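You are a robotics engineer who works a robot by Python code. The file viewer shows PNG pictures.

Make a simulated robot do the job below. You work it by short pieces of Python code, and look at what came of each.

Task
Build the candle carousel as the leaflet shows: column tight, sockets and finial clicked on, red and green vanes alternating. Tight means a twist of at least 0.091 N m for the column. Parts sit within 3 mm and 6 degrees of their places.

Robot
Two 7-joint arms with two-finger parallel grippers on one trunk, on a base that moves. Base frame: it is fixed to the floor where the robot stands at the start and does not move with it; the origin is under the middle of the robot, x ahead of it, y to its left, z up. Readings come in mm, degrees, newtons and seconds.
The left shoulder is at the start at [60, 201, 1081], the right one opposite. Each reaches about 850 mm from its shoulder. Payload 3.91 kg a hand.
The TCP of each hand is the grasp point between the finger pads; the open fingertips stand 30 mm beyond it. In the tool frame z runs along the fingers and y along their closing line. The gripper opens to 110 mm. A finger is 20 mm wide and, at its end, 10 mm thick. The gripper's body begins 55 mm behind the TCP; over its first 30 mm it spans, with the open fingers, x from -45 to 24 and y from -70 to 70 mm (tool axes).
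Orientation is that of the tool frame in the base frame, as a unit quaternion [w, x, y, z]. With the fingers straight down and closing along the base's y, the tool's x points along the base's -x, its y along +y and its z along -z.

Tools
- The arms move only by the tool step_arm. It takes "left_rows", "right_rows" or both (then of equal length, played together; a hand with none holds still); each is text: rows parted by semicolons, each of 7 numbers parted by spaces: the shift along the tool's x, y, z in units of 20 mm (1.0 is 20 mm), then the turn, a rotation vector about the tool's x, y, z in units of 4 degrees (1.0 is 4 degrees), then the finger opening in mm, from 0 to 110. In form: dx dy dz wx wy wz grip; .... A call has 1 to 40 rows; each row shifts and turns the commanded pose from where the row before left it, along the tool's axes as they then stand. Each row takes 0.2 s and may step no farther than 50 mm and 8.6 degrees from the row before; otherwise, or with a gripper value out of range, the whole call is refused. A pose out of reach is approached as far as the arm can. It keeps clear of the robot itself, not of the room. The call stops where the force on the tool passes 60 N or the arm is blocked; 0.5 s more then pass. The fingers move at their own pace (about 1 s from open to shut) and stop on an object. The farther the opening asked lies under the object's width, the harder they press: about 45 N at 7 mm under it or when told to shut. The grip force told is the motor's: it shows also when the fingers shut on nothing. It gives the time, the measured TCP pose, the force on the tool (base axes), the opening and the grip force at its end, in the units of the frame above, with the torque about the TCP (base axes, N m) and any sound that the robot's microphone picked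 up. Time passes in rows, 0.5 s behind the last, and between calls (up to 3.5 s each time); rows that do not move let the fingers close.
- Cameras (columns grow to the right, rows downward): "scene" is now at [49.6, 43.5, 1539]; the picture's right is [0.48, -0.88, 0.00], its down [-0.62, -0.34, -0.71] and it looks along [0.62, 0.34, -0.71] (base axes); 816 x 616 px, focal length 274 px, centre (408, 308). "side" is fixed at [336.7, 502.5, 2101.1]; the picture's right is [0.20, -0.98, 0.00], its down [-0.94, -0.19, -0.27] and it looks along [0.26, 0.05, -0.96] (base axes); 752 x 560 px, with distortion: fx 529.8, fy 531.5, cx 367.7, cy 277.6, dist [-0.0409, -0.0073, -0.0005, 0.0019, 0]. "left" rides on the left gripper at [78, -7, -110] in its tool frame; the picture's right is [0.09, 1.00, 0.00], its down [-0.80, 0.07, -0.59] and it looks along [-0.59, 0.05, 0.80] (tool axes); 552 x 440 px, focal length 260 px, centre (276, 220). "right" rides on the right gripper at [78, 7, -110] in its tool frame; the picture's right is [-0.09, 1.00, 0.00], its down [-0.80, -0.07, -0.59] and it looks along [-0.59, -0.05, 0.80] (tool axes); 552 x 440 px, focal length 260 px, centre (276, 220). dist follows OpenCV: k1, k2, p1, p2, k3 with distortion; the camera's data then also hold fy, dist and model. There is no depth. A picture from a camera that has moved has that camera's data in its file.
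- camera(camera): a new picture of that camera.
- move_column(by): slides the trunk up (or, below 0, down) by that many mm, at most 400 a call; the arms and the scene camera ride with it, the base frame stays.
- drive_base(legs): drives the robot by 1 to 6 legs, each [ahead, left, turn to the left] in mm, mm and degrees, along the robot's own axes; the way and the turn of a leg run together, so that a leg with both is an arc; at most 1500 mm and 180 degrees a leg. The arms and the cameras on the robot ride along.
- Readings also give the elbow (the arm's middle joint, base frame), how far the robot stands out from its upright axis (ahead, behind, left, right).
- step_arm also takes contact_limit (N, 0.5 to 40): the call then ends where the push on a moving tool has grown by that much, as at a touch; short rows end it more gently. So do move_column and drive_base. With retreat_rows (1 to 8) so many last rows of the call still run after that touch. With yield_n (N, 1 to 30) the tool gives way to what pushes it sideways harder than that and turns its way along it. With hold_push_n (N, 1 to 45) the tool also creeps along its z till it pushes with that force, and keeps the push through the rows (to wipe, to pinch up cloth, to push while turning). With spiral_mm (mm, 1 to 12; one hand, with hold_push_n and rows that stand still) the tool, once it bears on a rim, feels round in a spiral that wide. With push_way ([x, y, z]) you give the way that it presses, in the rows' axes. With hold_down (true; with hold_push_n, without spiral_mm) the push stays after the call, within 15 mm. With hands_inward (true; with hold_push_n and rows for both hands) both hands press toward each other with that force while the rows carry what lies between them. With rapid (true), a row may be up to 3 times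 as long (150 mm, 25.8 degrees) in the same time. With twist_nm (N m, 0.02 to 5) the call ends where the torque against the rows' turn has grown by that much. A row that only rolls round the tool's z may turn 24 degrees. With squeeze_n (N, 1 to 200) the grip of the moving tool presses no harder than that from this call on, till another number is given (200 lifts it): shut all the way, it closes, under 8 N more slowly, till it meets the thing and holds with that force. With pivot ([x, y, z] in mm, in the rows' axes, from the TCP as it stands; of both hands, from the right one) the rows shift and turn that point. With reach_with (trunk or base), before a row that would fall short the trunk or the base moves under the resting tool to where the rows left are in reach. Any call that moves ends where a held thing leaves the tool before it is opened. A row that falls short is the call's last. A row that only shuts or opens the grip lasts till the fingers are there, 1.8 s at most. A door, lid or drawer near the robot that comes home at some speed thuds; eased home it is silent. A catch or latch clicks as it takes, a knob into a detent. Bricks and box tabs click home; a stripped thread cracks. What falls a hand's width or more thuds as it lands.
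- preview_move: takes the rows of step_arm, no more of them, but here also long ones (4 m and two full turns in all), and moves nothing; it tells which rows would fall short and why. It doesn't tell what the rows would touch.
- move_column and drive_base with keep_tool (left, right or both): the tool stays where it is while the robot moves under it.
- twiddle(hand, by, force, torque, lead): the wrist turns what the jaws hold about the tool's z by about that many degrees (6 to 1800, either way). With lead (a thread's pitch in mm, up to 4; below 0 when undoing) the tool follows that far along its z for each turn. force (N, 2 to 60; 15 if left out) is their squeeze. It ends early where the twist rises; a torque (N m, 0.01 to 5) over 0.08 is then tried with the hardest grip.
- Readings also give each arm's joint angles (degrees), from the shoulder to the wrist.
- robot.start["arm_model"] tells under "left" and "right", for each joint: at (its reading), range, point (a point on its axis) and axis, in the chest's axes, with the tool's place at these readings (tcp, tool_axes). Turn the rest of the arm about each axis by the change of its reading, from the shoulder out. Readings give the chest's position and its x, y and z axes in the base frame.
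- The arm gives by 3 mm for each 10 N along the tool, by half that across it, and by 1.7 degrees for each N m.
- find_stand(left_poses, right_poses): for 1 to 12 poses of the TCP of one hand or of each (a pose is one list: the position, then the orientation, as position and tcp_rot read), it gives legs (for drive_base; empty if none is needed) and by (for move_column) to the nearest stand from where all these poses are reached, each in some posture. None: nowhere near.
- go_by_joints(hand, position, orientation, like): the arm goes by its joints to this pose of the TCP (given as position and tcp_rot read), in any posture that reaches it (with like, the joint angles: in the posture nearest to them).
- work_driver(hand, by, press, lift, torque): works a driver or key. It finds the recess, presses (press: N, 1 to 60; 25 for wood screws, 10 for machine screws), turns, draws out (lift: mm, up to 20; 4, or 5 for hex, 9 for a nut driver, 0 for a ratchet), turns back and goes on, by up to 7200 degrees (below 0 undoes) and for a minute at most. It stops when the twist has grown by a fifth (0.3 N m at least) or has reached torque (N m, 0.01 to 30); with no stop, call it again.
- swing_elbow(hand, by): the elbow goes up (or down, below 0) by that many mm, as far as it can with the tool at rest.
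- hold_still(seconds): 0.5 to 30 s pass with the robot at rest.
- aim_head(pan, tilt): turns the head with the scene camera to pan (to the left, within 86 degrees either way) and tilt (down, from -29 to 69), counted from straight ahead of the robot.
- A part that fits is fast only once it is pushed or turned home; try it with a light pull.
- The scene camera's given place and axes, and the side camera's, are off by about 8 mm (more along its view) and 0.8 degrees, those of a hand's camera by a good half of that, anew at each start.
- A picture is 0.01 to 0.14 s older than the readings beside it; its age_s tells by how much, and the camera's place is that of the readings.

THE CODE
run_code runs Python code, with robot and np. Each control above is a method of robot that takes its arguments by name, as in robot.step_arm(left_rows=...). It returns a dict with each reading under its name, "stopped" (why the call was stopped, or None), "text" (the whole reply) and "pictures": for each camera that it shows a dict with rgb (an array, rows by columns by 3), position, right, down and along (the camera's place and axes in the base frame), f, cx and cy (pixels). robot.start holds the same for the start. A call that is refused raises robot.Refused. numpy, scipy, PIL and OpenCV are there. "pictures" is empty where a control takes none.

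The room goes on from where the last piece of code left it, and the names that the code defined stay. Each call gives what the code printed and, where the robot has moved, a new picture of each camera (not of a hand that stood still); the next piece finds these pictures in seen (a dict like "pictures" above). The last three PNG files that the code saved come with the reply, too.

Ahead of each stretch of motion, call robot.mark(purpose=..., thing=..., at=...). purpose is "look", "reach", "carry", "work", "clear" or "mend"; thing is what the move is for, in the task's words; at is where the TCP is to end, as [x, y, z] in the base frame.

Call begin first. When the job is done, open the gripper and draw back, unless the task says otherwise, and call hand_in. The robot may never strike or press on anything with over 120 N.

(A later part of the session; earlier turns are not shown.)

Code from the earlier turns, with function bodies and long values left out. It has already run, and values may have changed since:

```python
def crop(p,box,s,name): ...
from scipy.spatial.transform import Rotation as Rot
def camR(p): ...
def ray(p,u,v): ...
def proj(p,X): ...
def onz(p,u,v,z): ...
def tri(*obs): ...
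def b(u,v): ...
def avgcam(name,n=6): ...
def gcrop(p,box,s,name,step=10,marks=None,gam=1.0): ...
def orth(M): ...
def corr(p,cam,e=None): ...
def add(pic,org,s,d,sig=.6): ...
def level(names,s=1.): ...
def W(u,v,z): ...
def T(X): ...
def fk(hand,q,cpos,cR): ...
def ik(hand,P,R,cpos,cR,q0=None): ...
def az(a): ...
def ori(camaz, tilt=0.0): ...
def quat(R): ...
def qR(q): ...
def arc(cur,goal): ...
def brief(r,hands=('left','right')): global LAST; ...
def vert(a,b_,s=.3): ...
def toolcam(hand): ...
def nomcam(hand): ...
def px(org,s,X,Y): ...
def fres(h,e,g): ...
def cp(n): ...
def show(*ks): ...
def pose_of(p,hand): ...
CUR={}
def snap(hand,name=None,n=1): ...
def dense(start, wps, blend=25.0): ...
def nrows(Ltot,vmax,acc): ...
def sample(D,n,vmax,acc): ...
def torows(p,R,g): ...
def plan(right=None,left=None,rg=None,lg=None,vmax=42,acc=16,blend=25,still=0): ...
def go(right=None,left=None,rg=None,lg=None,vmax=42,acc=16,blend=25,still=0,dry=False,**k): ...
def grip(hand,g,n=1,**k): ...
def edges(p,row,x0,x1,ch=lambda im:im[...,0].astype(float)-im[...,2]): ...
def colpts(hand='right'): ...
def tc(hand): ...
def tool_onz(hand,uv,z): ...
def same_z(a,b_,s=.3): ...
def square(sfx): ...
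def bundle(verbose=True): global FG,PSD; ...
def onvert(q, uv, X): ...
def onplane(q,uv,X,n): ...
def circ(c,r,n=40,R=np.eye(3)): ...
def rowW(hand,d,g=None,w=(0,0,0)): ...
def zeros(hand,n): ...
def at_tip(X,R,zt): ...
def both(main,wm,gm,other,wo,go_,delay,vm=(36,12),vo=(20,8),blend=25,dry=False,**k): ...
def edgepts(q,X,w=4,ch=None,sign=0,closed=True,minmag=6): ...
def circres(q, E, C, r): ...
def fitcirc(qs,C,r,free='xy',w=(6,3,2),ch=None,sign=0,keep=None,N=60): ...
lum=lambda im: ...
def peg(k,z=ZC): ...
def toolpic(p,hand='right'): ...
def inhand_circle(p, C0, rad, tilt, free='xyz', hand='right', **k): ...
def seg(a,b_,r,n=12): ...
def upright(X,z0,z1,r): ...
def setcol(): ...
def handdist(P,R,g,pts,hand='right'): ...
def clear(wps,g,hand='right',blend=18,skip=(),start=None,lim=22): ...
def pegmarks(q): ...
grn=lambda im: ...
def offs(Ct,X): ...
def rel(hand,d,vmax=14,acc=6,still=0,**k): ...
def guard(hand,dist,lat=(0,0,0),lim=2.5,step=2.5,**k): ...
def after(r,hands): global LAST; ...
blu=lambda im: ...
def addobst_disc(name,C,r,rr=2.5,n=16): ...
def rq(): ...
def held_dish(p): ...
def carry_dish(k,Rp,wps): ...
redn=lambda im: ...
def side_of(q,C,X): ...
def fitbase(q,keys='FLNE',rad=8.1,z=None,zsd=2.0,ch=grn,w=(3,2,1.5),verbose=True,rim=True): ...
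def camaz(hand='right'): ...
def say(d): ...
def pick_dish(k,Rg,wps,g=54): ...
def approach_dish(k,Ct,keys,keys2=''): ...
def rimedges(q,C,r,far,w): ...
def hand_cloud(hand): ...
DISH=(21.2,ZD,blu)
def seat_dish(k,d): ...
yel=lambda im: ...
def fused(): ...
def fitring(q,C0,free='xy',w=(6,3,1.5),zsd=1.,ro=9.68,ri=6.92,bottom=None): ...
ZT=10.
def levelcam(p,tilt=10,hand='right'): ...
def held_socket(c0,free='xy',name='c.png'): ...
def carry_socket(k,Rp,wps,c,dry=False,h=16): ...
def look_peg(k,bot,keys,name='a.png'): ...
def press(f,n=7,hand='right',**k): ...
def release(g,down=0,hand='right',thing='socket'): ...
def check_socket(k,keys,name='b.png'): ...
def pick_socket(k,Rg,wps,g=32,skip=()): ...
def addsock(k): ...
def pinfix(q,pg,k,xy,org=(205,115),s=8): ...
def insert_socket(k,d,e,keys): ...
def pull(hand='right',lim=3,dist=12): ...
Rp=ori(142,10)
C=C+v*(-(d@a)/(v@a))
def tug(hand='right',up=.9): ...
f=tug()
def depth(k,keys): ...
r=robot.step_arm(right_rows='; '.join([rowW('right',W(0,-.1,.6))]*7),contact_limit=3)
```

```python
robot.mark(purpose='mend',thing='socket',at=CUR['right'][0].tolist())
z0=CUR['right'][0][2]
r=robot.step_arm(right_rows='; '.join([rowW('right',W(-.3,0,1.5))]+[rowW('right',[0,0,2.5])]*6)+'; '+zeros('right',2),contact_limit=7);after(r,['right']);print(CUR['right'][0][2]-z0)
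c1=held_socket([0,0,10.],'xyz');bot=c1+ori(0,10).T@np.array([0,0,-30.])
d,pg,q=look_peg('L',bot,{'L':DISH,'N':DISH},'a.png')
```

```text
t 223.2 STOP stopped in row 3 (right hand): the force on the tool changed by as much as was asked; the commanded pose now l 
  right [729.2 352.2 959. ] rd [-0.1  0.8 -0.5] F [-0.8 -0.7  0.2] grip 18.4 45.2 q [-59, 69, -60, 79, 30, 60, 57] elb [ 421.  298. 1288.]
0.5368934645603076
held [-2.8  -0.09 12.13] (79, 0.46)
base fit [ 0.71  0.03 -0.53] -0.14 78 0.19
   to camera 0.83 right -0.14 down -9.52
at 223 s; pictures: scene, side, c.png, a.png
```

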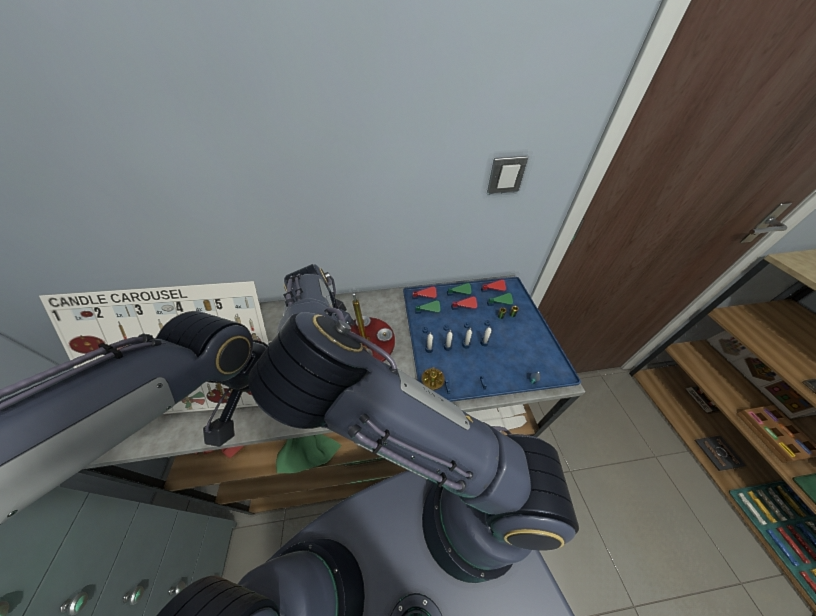

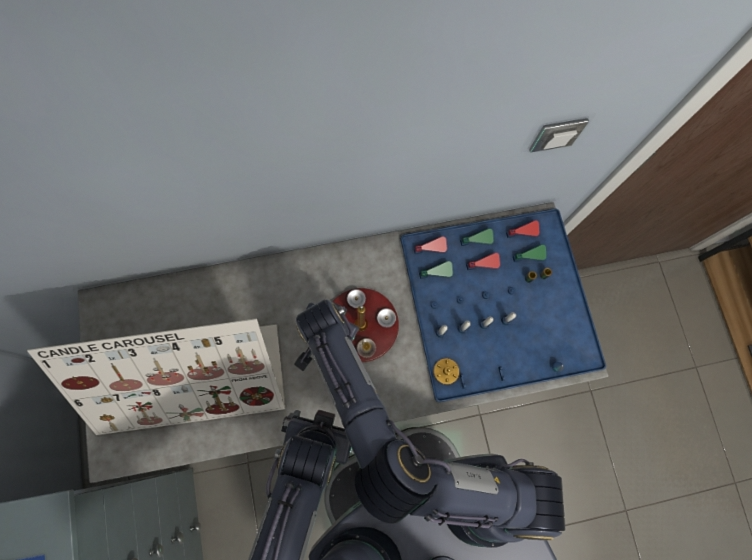

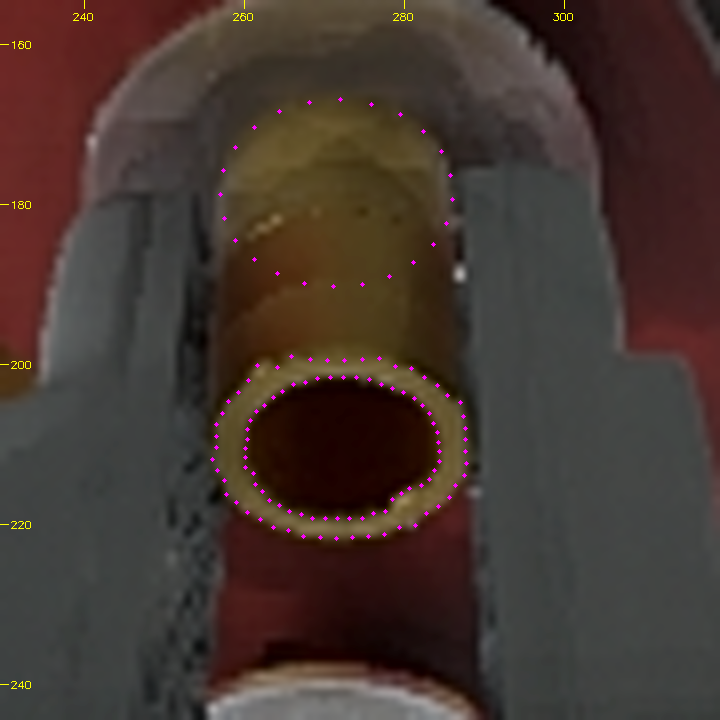

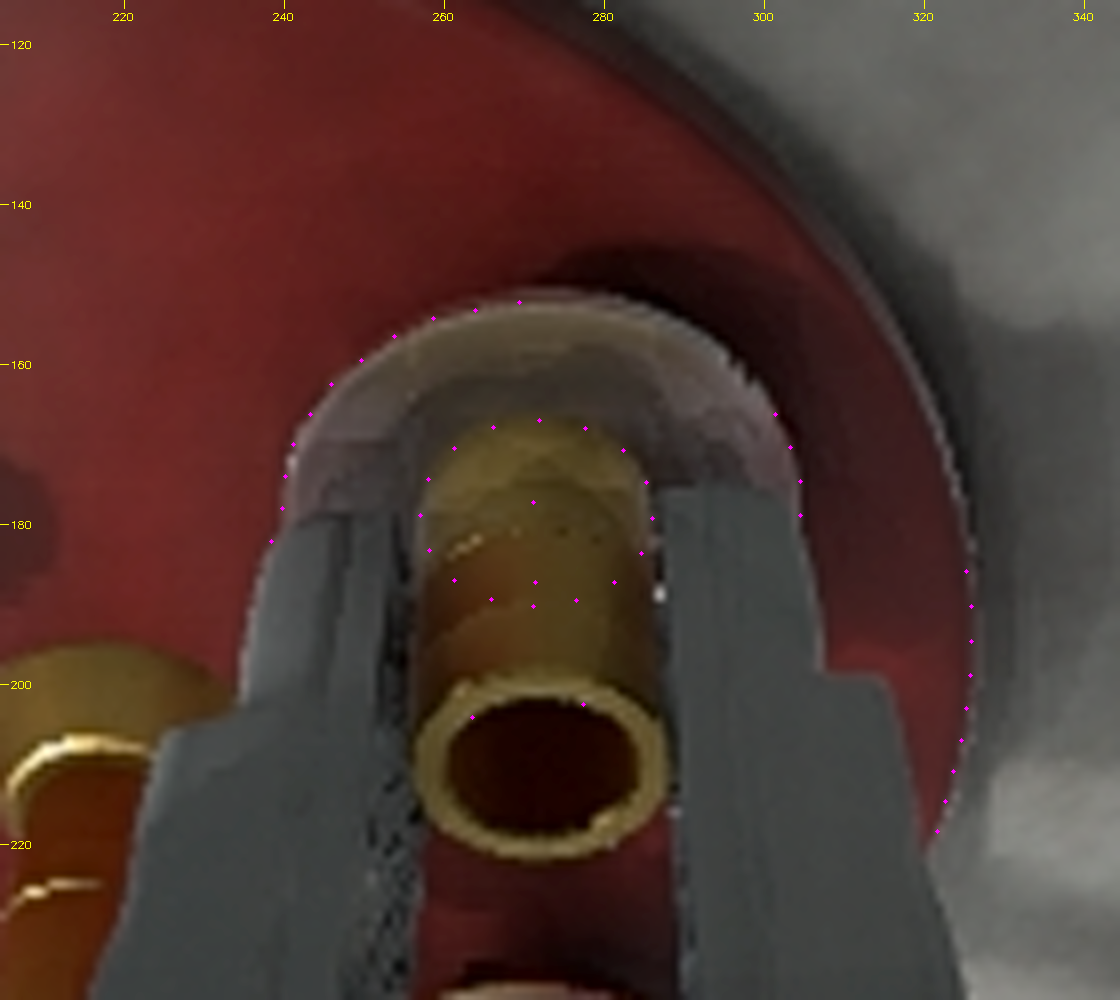

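```python
print(LAST['text'])
R=CUR['right'][1];print(T(Rot.from_matrix(R@ori(142,10).T).as_rotvec(degrees=True)))
```

```text
time: 223.2
left_position: [326.6, 569.4, 1085.4]
left_tcp_rot: [0.13, 0.022, 0.991, -0.003]
left_contact_force: [1.7, -0.7, 0.0]
left_wrist_torque: [0.01, 0.0, 0.0]
left_grip_width: 109.8
left_gripper_force: 0.1
left_joint angles: [-32.8, 4.4, -0.7, 119.8, -18.5, 52.8, 1.1]
left_elbow: [-17.5, 587.1, 1402.8]
right_position: [538.5, 605.1, 958.5]
right_tcp_rot: [0.089, 0.134, 0.987, -0.01]
right_contact_force: [-0.5, -1.0, 0.2]
right_wrist_torque: [-0.01, -0.01, 0.01]
right_grip_width: 18.4
right_gripper_force: 45.2
right_joint angles: [-58.6, 68.7, -60.2, 78.8, 30.0, 59.7, 57.3]
right_elbow: [274.9, 436.5, 1287.9]
right joints allow a turn about the tool's z of: [30.0, -280.0]
trunk travel left (down, up): [-525.0, 65.0]
robot x, y, heading: [104.7, 294.5, 37.5]
stands out: [586.0, 287.0, 378.0, 297.0]
chest position: [104.3, 296.7, 1081.4]
chest axes: [[0.7946, 0.6072, -0.0015], [-0.6072, 0.7946, -0.0007], [0.0008, 0.0015, 1.0]]
head pan, tilt: [-22.0, 48.0]
stopped in row 3 (right hand): the force on the tool changed by as much as was asked; the commanded pose now lies on the row's line, as far along as the tool got
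[ 0.05 -0.34  0.11]
at 223 s; pictures: none, as the robot has not moved
```

```python
r=guard('right',6,lim=9,step=1.2)
depth('L',{'L':DISH,'N':DISH})
release(32);depth('L',{'L':DISH,'N':DISH});
```

```text
t 224.9 STOP stopped in row 5 (right hand): the force on the tool changed by as much as was asked; the commanded pose now l 
  right [729.4 352.4 958. ] rd [-0.1  0.  -1.1] F [-1.9 -0.1  1.3] grip 18.4 44.5 q [-58, 69, -60, 79, 30, 60, 57] elb [ 423.  300. 1288.]
   sank 1.0 of 6
   top z 946.6 (81, 0.42)
t 225.8  {'right_mean force': [-1.28, -0.68, -0.28]}
  right [729.  352.5 956.9] rd [ 1.4  0.4 -1.3] F [-0.3 -0.4 -0.2] grip 32.5 0.1 q [-58, 69, -60, 78, 30, 60, 57] elb [ 425.  299. 1286.]
   top z 946.8 (83, 0.35)
at 226 s; pictures: scene, right, side
```

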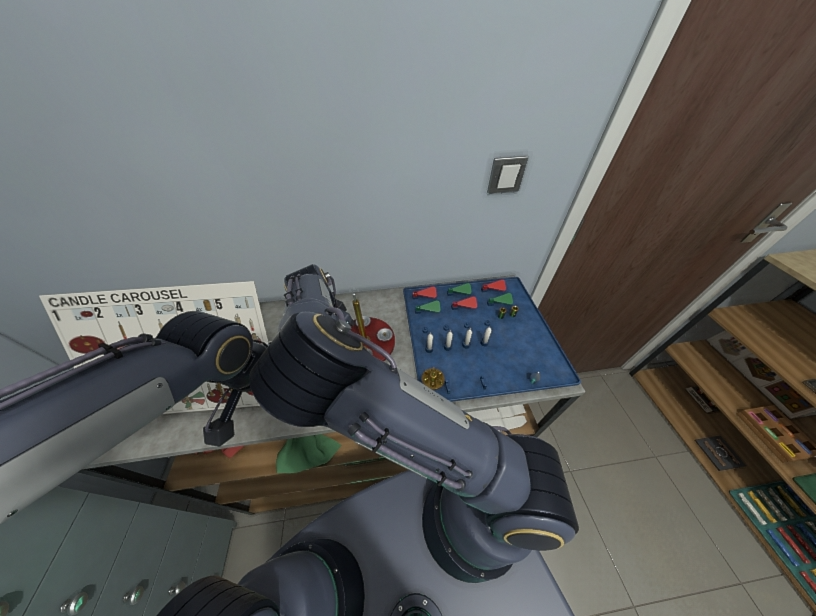

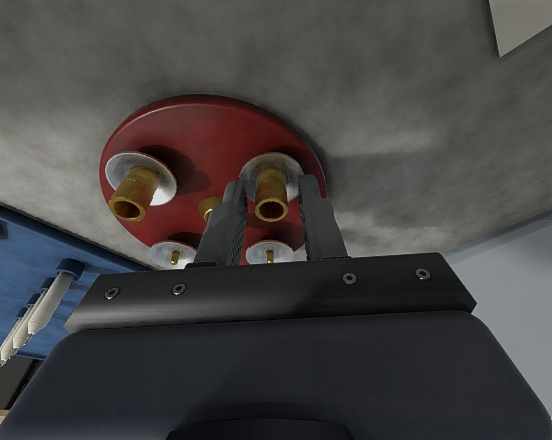

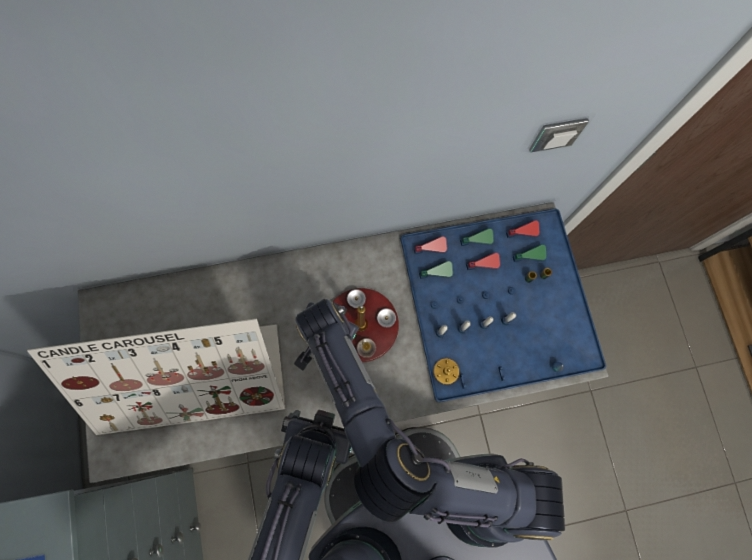

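```python
Pr,Rr=CUR['right'];Rg=ori(262,10)
c1=pick_socket('sA',Rg,[(Pr+[0,0,42],Rr),(W(680,352,1020),ori(145,10)),(W(640,260,1030),ori(168,10)),(W(745,-40,1035),ori(250,10))],skip=('dishL','sockL'))
Pr,Rr=CUR['right'];Rp=ori(268,10)
bot=carry_socket('E',Rp,[(Pr+[0,0,62],Rg),(W(762,-30,1025),Rg),(W(742,170,1015),Rp)],c1,h=19)
d,pg,q=look_peg('E',bot,{'E':DISH,'N':DISH,'F':DISH});
```

```text
clear {'column': (11.5, 'motor', 0.06), 'c1': (21.7, 'finger-1', 0.49), 'sB': (18.5, 'finger-1', 1.0)}
t 231.3  
  right [ 766.9 -120.5  974.5] rd [-0.1  2.  -1.7] F [ 0.2  0.  -0.3] grip 32.5 0.0 q [11, 33, -37, 80, 16, 63, -116] elb [ 527.  -26. 1336.]
   err [0.8 0.4 0.7] [0.   0.03 0.09]
socket [1.69 0.56 0.13] (87, 0.16)
t 232.4  
  right [ 767.5 -120.5  939.8] rd [-0.7  0.6 -2. ] F [0.  0.5 0. ] grip 32.5 0.1 q [14, 36, -36, 82, 17, 58, -118] elb [ 540.  -29. 1322.]
   err [-0.3 -0.1 -0.2] [-0.   -0.23  0.14]
in hand [ 1.05 -1.18  9.49] (70, 0.24)
t 233.2  {'right_mean force': [0.15, -0.12, 0.03]}
  right [ 767.7 -120.8  939.7] rd [-0.7  0.6 -2. ] F [0.2 0.2 0.1] grip 18.0 45.4 q [14, 36, -36, 82, 17, 58, -118] elb [ 540.  -29. 1322.]
held [0.28 0.06 9.63] (65, 0.43)
clear {'column': (11.8, 'motor', 1.0), 'sB': (19.4, 'finger-1', 0.0)}
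t 236.9  {'right_mean force': [-0.18, 0.12, -0.59]}
  right [734.7 231.3 987.8] rd [ 0.4  1.7 -2.1] F [-0.5 -0.1  0. ] grip 18.0 45.4 q [-31, 39, -33, 93, 12, 52, -76] elb [ 490.  113. 1365.]
   err [ 1.3 -0.7  1.7] [ 0.06  0.01 -0.09]
base fit [0.08 1.32 0.93] 0.02 111 0.21
   to camera -1.89 right 1.28 down 19.75
at 237 s; pictures: scene, right, side, b.png, c.png, a.png
```

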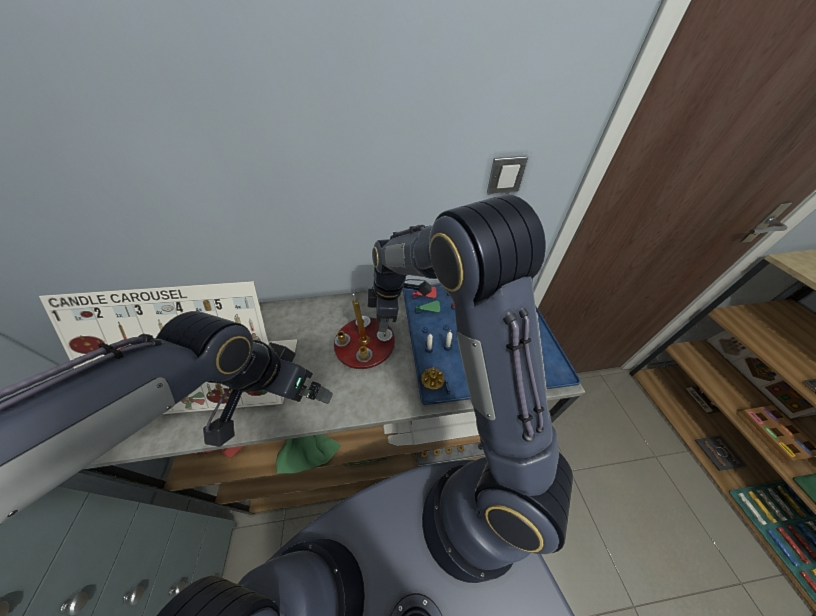

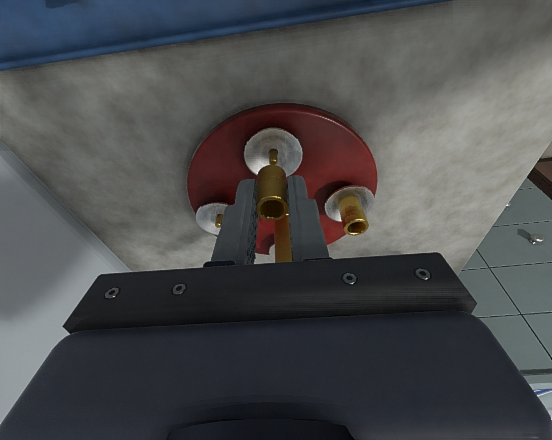

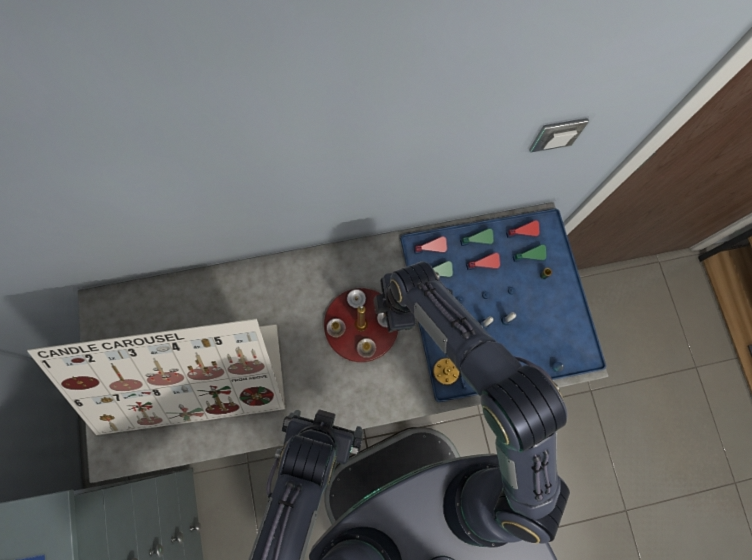

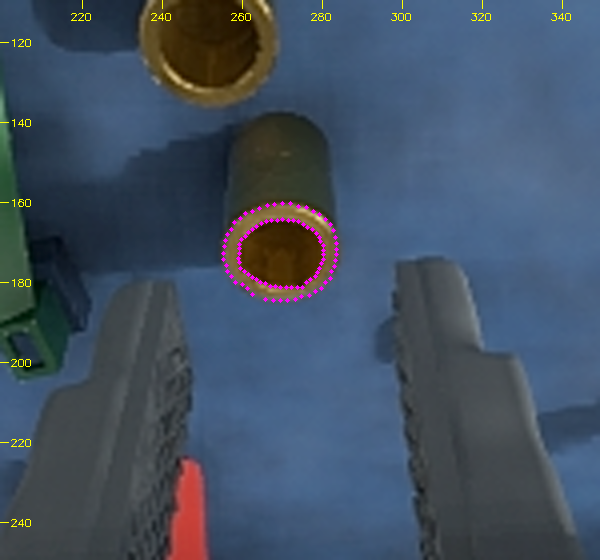

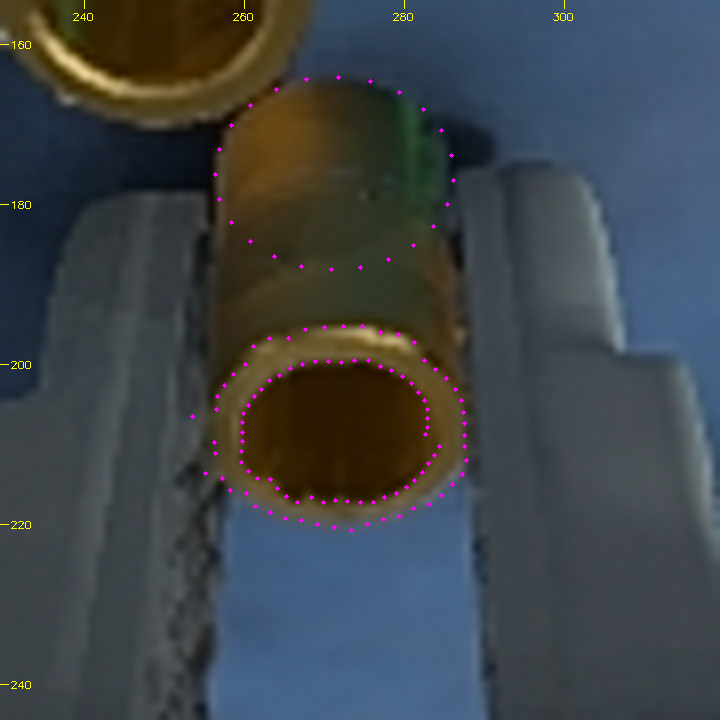

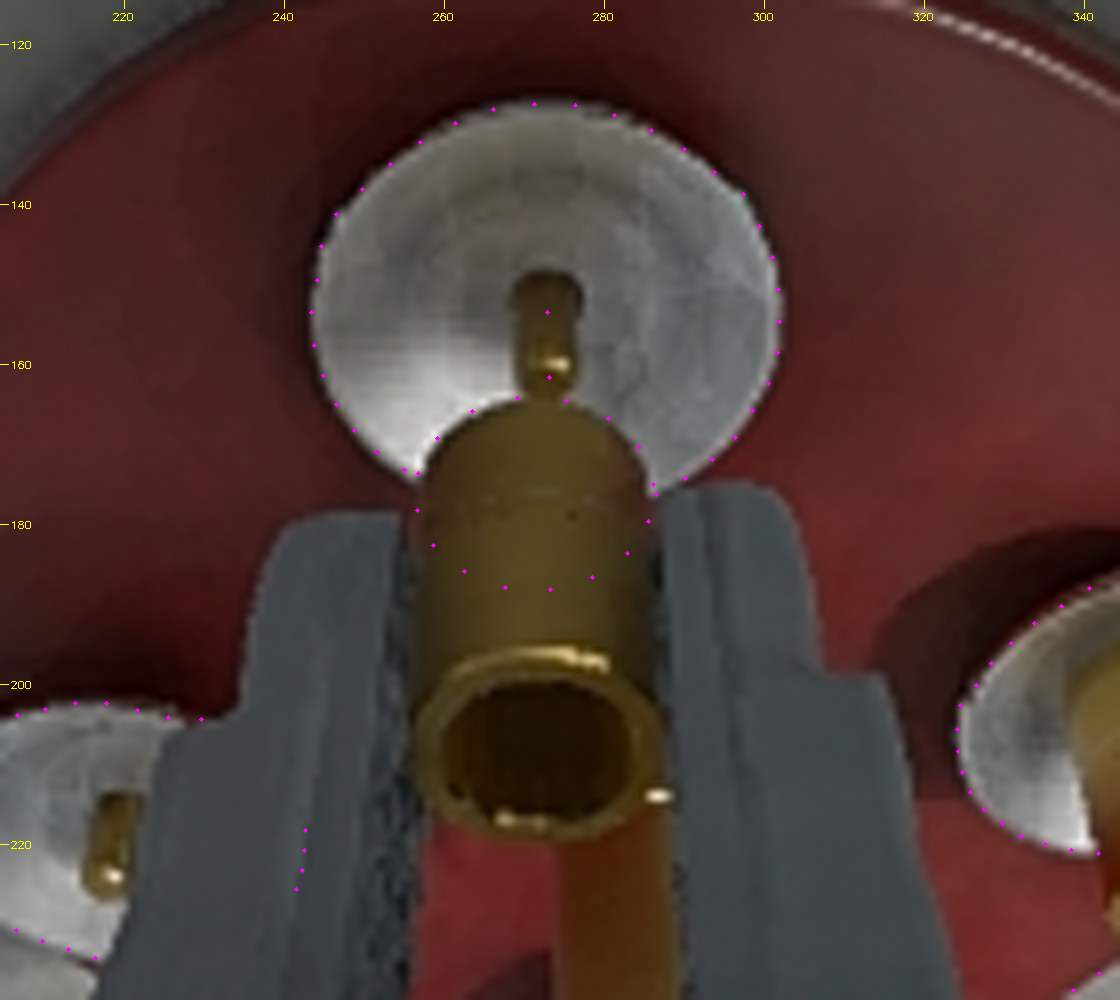

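```python
a=camaz();e=.7*az(a)+.4*az(a-90)
KE={'E':DISH,'N':DISH}
r=insert_socket('E',d,e,KE)
def try_pull(k,keys):
    depth(k,keys)
    pull('right',3,7)
    r=robot.step_arm(right_rows='; '.join([rowW('right',[0,0,.8])]*8),contact_limit=5);after(r,['right']);print(r['right_wrist_torque'])
    return r,depth(k,keys)
if r and 'heard' in r: r,z=try_pull('E',KE)
```

```text
t 238.0  {'right_mean force': [0.21, 0.0, -0.36]}
  right [734.  232.2 970.2] rd [-1.6  1.   0.1] F [-0.3 -0.5 -1.1] grip 18.0 45.7 q [-30, 40, -32, 94, 13, 50, -77] elb [ 496.  119. 1361.]
   err [ 1.  -0.3 -1.8] [ 0.02  0.12 -0.12]
base fit [ 0.86  1.04 -0.27] -0.04 65 0.25
   to camera -0.70 right -0.24 down 3.37
   to camera 0.00 right 0.16 down 3.37
t 239.4  
  right [733.3 232.3 963.8] rd [-0.6  2.4 -0.8] F [-0.1  0.9  2.6] grip 18.0 45.3 q [-30, 41, -32, 94, 13, 48, -77] elb [ 500.  117. 1361.]
   sank 6.4 of 8.367757872905372
base fit [ 0.02  0.65 -0.23] -0.12 68 0.2
   to camera -0.19 right 0.04 down -3.06
t 240.9  {'right_mean force': [-0.16, -0.16, 12.7], 'heard': 'snap'}
  right [732.7 233.6 957.2] rd [ 0.8  1.3 -1.8] F [-1.2 -1.2 19.7] grip 18.0 44.4 q [-29, 42, -32, 94, 13, 47, -77] elb [ 505.  118. 1357.]
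   sank 6.7
base fit [-0.7   1.71  0.1 ] -0.06 53 0.2
   to camera 0.06 right 0.14 down -10.05
   top z 947.3 (52, 0.39)
t 241.8 STOP stopped in row 2 (right hand): the force on the tool changed by as much as was asked; the commanded pose now l 
  right [733.1 232.7 958. ] rd [ 0.5  2.1 -2.6] F [ 1.   1.3 -0.1] grip 18.0 45.2 q [-29, 41, -31, 94, 13, 47, -77] elb [ 502.  119. 1357.]
   rose 0.8
t 243.2 STOP stopped in row 4 (right hand): the force on the tool changed by as much as was asked; the commanded pose now l 
  right [733.  232.7 958. ] rd [ 0.6  2.1 -2.6] F [ 1.3  1.4 -1.7] grip 18.0 45.1 q [-29, 41, -31, 94, 13, 47, -77] elb [ 502.  119. 1357.]
[0.08, -0.02, 0.0]
   top z 947.2 (53, 0.42)
at 243 s; pictures: scene, right, side, a.png, b.png, c.png
```

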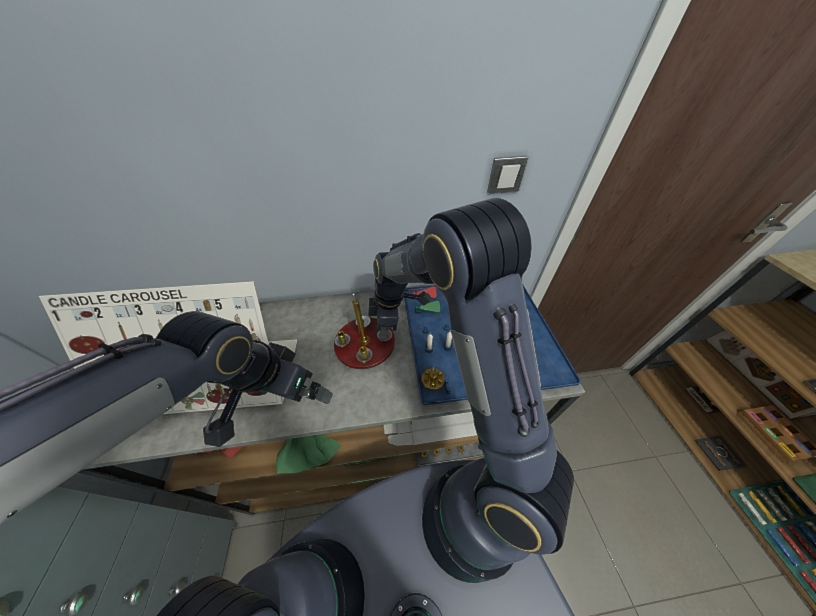

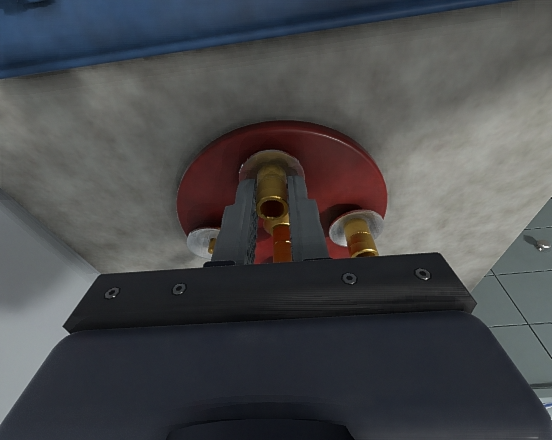

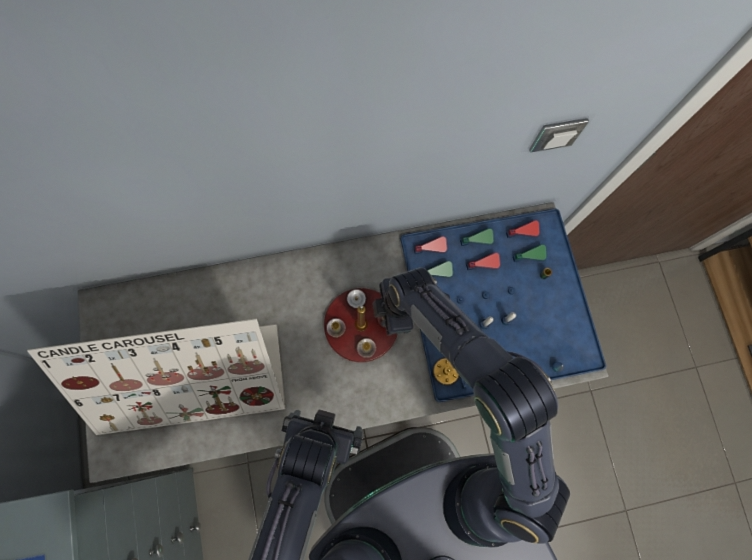

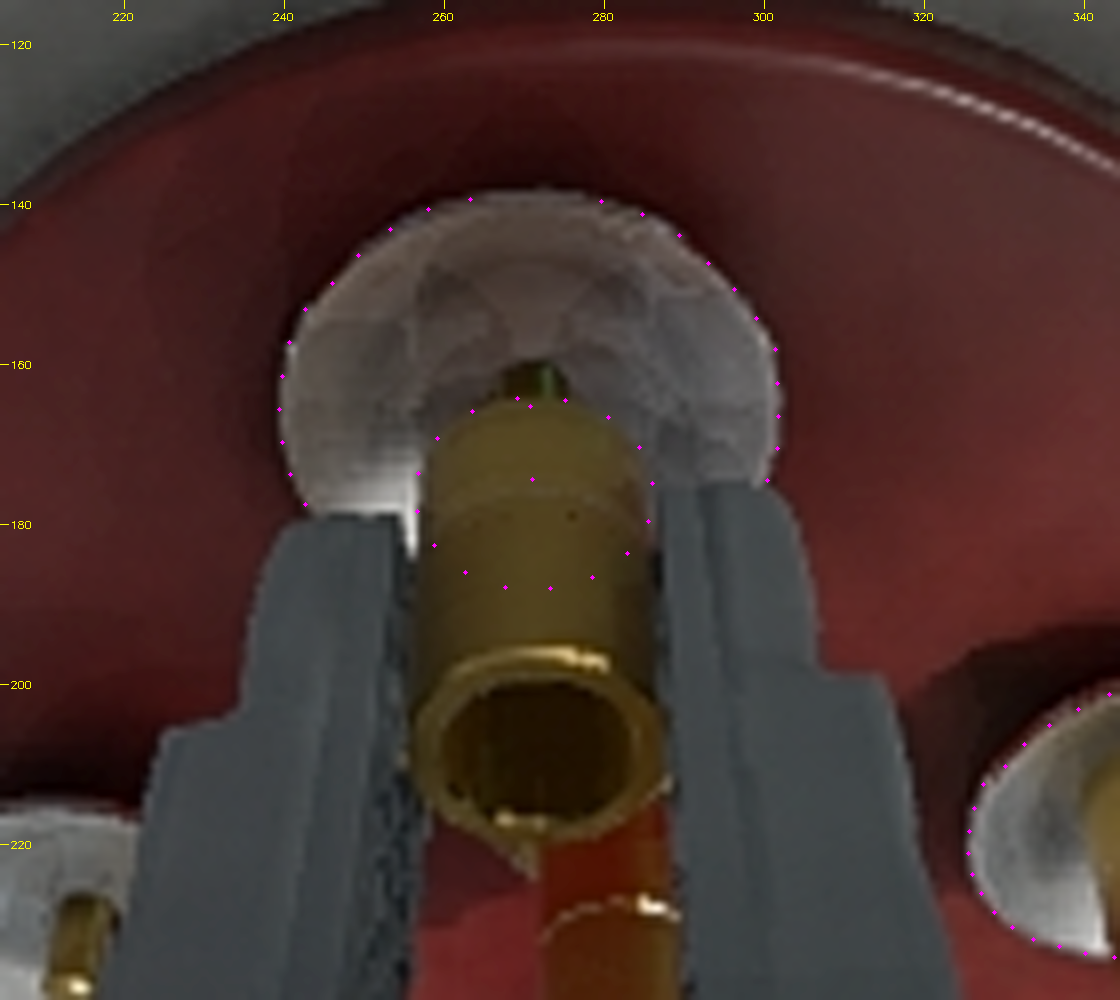

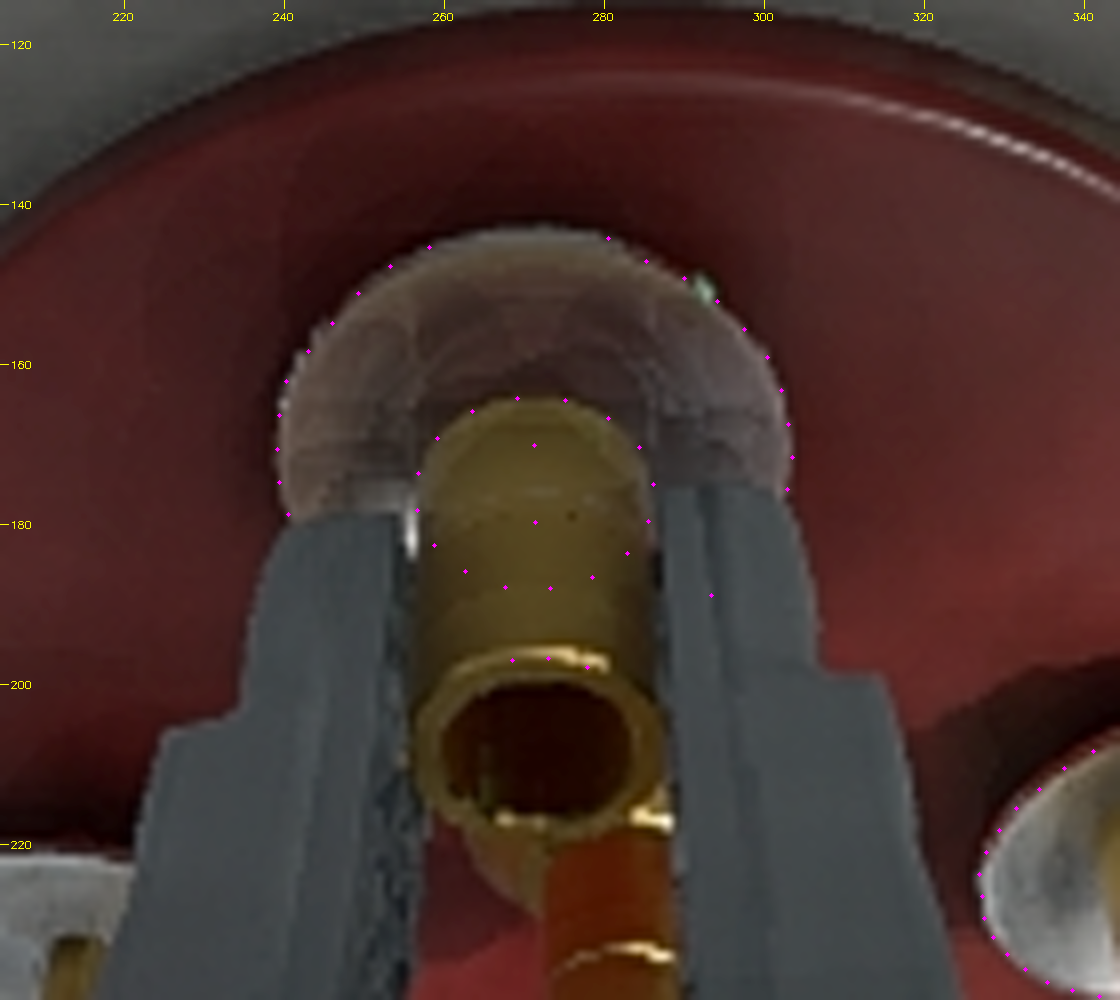

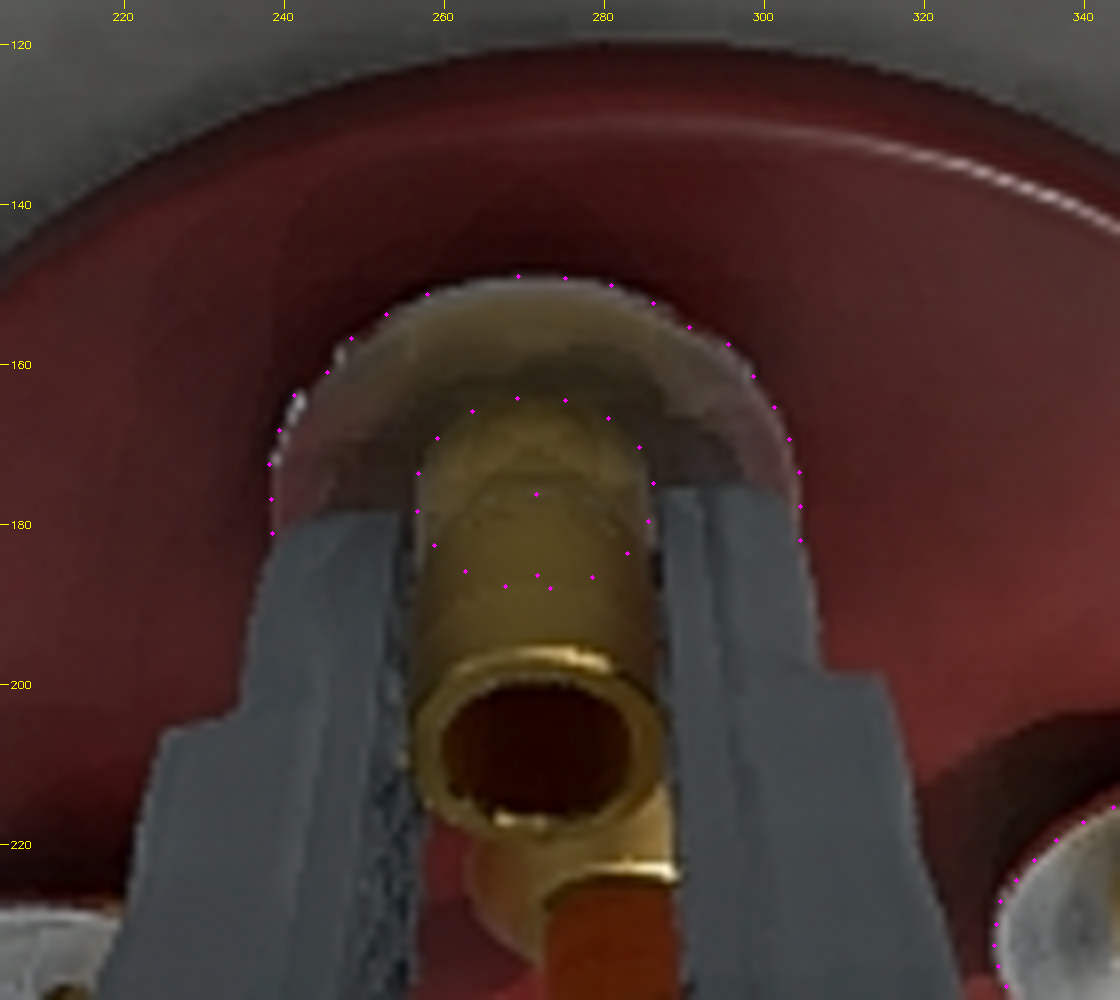

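```python
release(32,.4);addsock('E')
Pr,Rr=CUR['right'];Rg=ori(272,10)
c1=pick_socket('sB',Rg,[(Pr+W(0,-3,42),Rr),(W(742,170,1022),Rr),(W(765,-70,1018),Rg)],skip=('dishE','sockE'))
Pr,Rr=CUR['right'];Rp=ori(322,10)
w2=[(Pr+[0,0,62],Rg),(W(775,-40,1025),ori(284,10)),(W(803,215,1025),ori(316,10))]
bot=carry_socket('F',Rp,w2,c1,h=19)
KF={'F':DISH,'E':DISH,'L':DISH}
d,pg,q=look_peg('F',bot,KF);
```

```text
t 244.0  
  right [731.1 231.9 956.4] rd [ 0.2  0.7 -0.1] F [ 0.   0.3 -0.3] grip 32.2 0.0 q [-29, 41, -31, 94, 13, 47, -77] elb [ 502.  119. 1357.]
clear {'column': (11.9, 'motor', 0.0)}
t 247.8  
  right [ 769.3 -156.3  976.3] rd [ 0.2 -0.1 -1.4] F [0.7 0.5 0.1] grip 32.2 0.0 q [17, 35, -36, 74, 15, 68, -128] elb [ 536.  -41. 1323.]
   err [0.9 2.  2.5] [-0.18  0.16 -0.05]
socket [ 1.75  1.48 -0.02] (87, 0.28)
t 248.9  
  right [ 769.2 -156.6  939.2] rd [ 1.5  0.6 -2.7] F [-0.2  0.8 -0.1] grip 32.2 0.2 q [20, 38, -34, 75, 16, 64, -130] elb [ 549.  -45. 1310.]
   err [-0.9  0.1 -0.6] [-0.1   0.08  0.  ]
in hand [1.58 0.55 8.46] (72, 0.4)
t 249.9  {'right_mean force': [-0.01, 0.05, -0.09]}
  right [ 769.3 -155.9  939.7] rd [ 1.3 -0.4 -3.1] F [-0.1 -0.7  0. ] grip 18.3 45.1 q [20, 38, -34, 75, 16, 63, -130] elb [ 548.  -49. 1310.]
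held [1.07 0.16 8.55] (70, 0.54)
clear {'column': (5.4, 'motor', 0.95)}
t 254.5  {'right_mean force': [-0.07, -0.05, -0.41]}
  right [792.5 288.3 988.1] rd [ 0.4  2.8 -1.8] F [-0.6  0.1 -0.2] grip 18.3 45.3 q [-22, 54, -20, 63, 5, 73, -120] elb [ 551.  141. 1305.]
   err [ 1.5 -3.8  2.9] [-0.    0.07 -0.02]
base fit [-1.1  -0.33  1.06] -0.11 98 0.27
   to camera -4.08 right -1.11 down 20.84
at 254 s; pictures: scene, right, side, b.png, c.png, a.png
```

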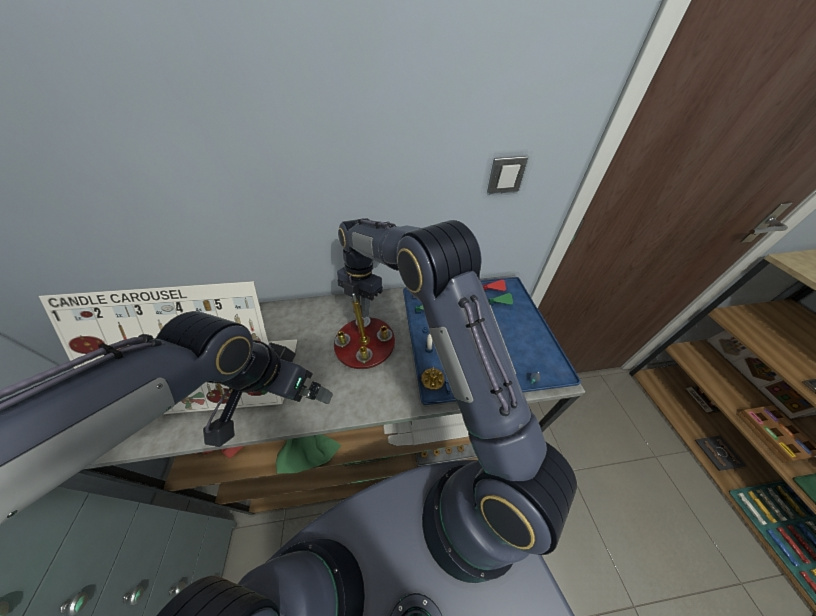

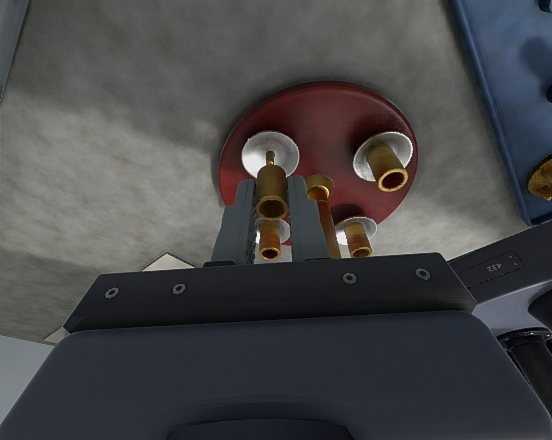

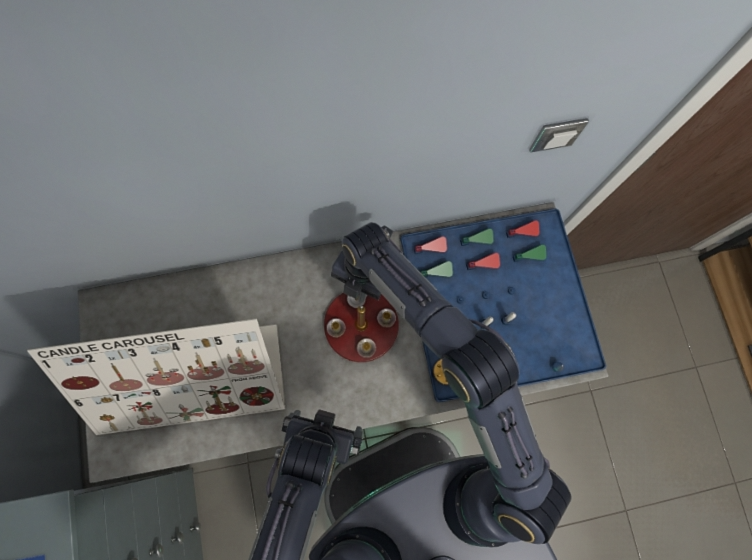

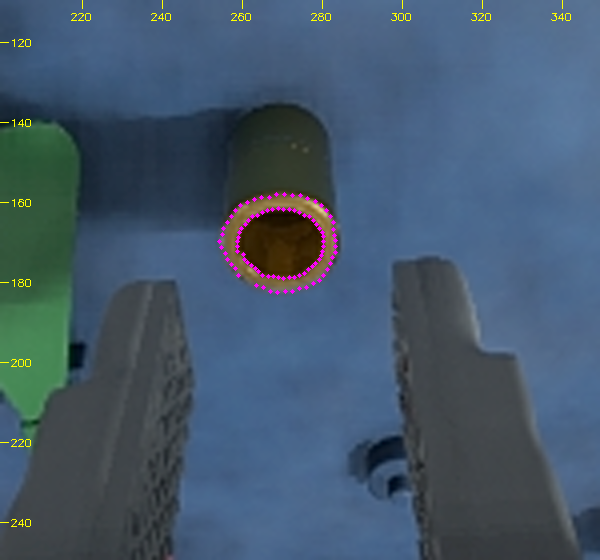

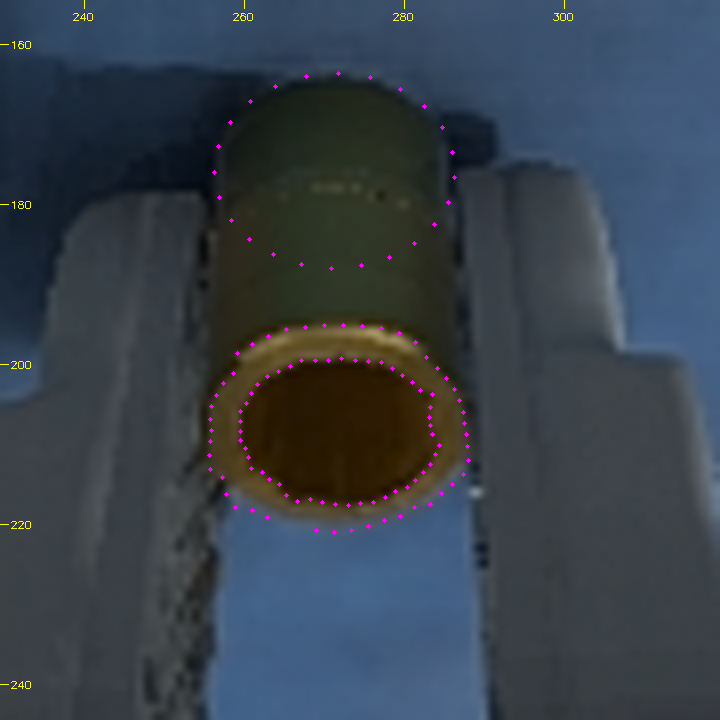

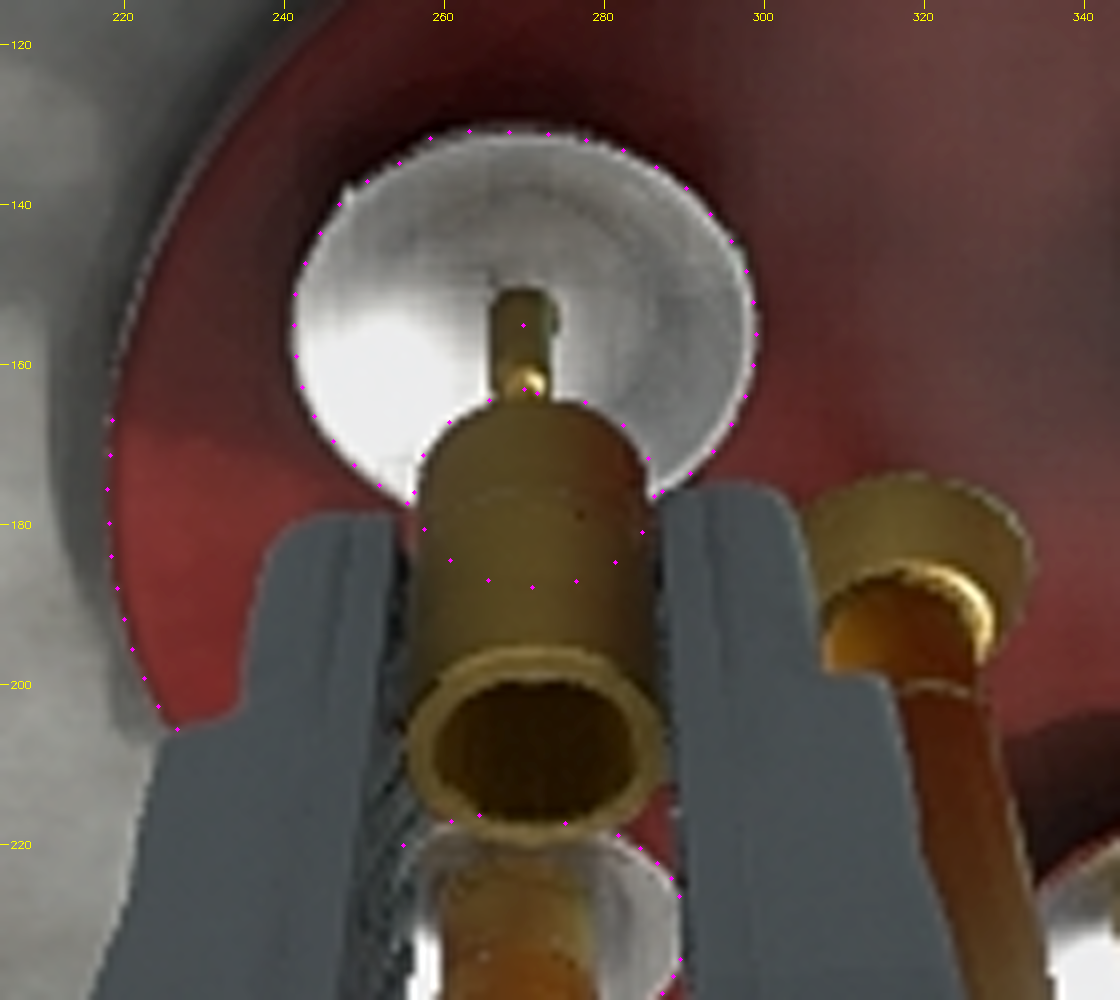

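```python
a=camaz();e=.2*az(a)-.1*az(a-90)
KF={'F':DISH,'E':DISH}
r=insert_socket('F',d,e,KF)
if r and 'heard' in r: r,z=try_pull('F',KF)
```

```text
t 255.6  {'right_mean force': [-0.08, -0.04, -0.89]}
  right [789.8 293.9 969.6] rd [-0.7  1.7 -1.4] F [ 0.1 -0.3 -0.8] grip 18.3 45.2 q [-21, 55, -20, 64, 5, 71, -120] elb [ 563.  146. 1300.]
   err [-0.4  2.2 -1.7] [ 0.04  0.03 -0.02]
base fit [-1.26  1.    0.37] -0.04 77 0.4
   to camera 0.55 right 0.58 down 3.02
   to camera 0.75 right 0.48 down 3.02
t 256.9  
  right [790.8 291.9 963. ] rd [-0.4  1.2 -0.1] F [-2.8  0.7  3.5] grip 18.3 45.3 q [-21, 55, -19, 64, 5, 70, -120] elb [ 565.  148. 1297.]
   sank 6.6 of 8.01923641925157
base fit [-0.54 -0.37  0.7 ] -0.1 67 0.37
   to camera 0.04 right 0.31 down -3.87
t 258.5  {'right_mean force': [-3.47, -2.31, 13.48], 'heard': 'snap'}
  right [790.7 293.1 957.1] rd [-0.1  1.2 -1. ] F [-4.6 -1.4 18.9] grip 18.3 45.0 q [-20, 56, -19, 64, 5, 69, -120] elb [ 566.  147. 1292.]
   sank 5.9
base fit [-0.36  0.87  1.64] -0.33 63 0.33
   to camera 0.36 right 0.44 down -10.72
   top z 947.0 (67, 0.46)
t 259.4 STOP stopped in row 2 (right hand): the force on the tool changed by as much as was asked; the commanded pose now l 
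  right [791.1 292.5 955.5] rd [-0.3  1.9  0.6] F [-2.   0.8 -0.2] grip 18.3 45.2 q [-20, 56, -19, 65, 5, 69, -120] elb [ 566.  147. 1294.]
   rose -1.7
t 260.7 STOP stopped in row 4 (right hand): the force on the tool changed by as much as was asked; the commanded pose now l 
  right [791.6 291.8 956.4] rd [-1.1  2.5 -0.3] F [-0.4  1.5 -2.1] grip 18.3 45.0 q [-20, 56, -19, 65, 5, 69, -120] elb [ 564.  143. 1296.]
[0.03, -0.02, -0.02]
   top z 946.9 (62, 0.45)
at 261 s; pictures: scene, right, side, a.png, b.png, c.png
```

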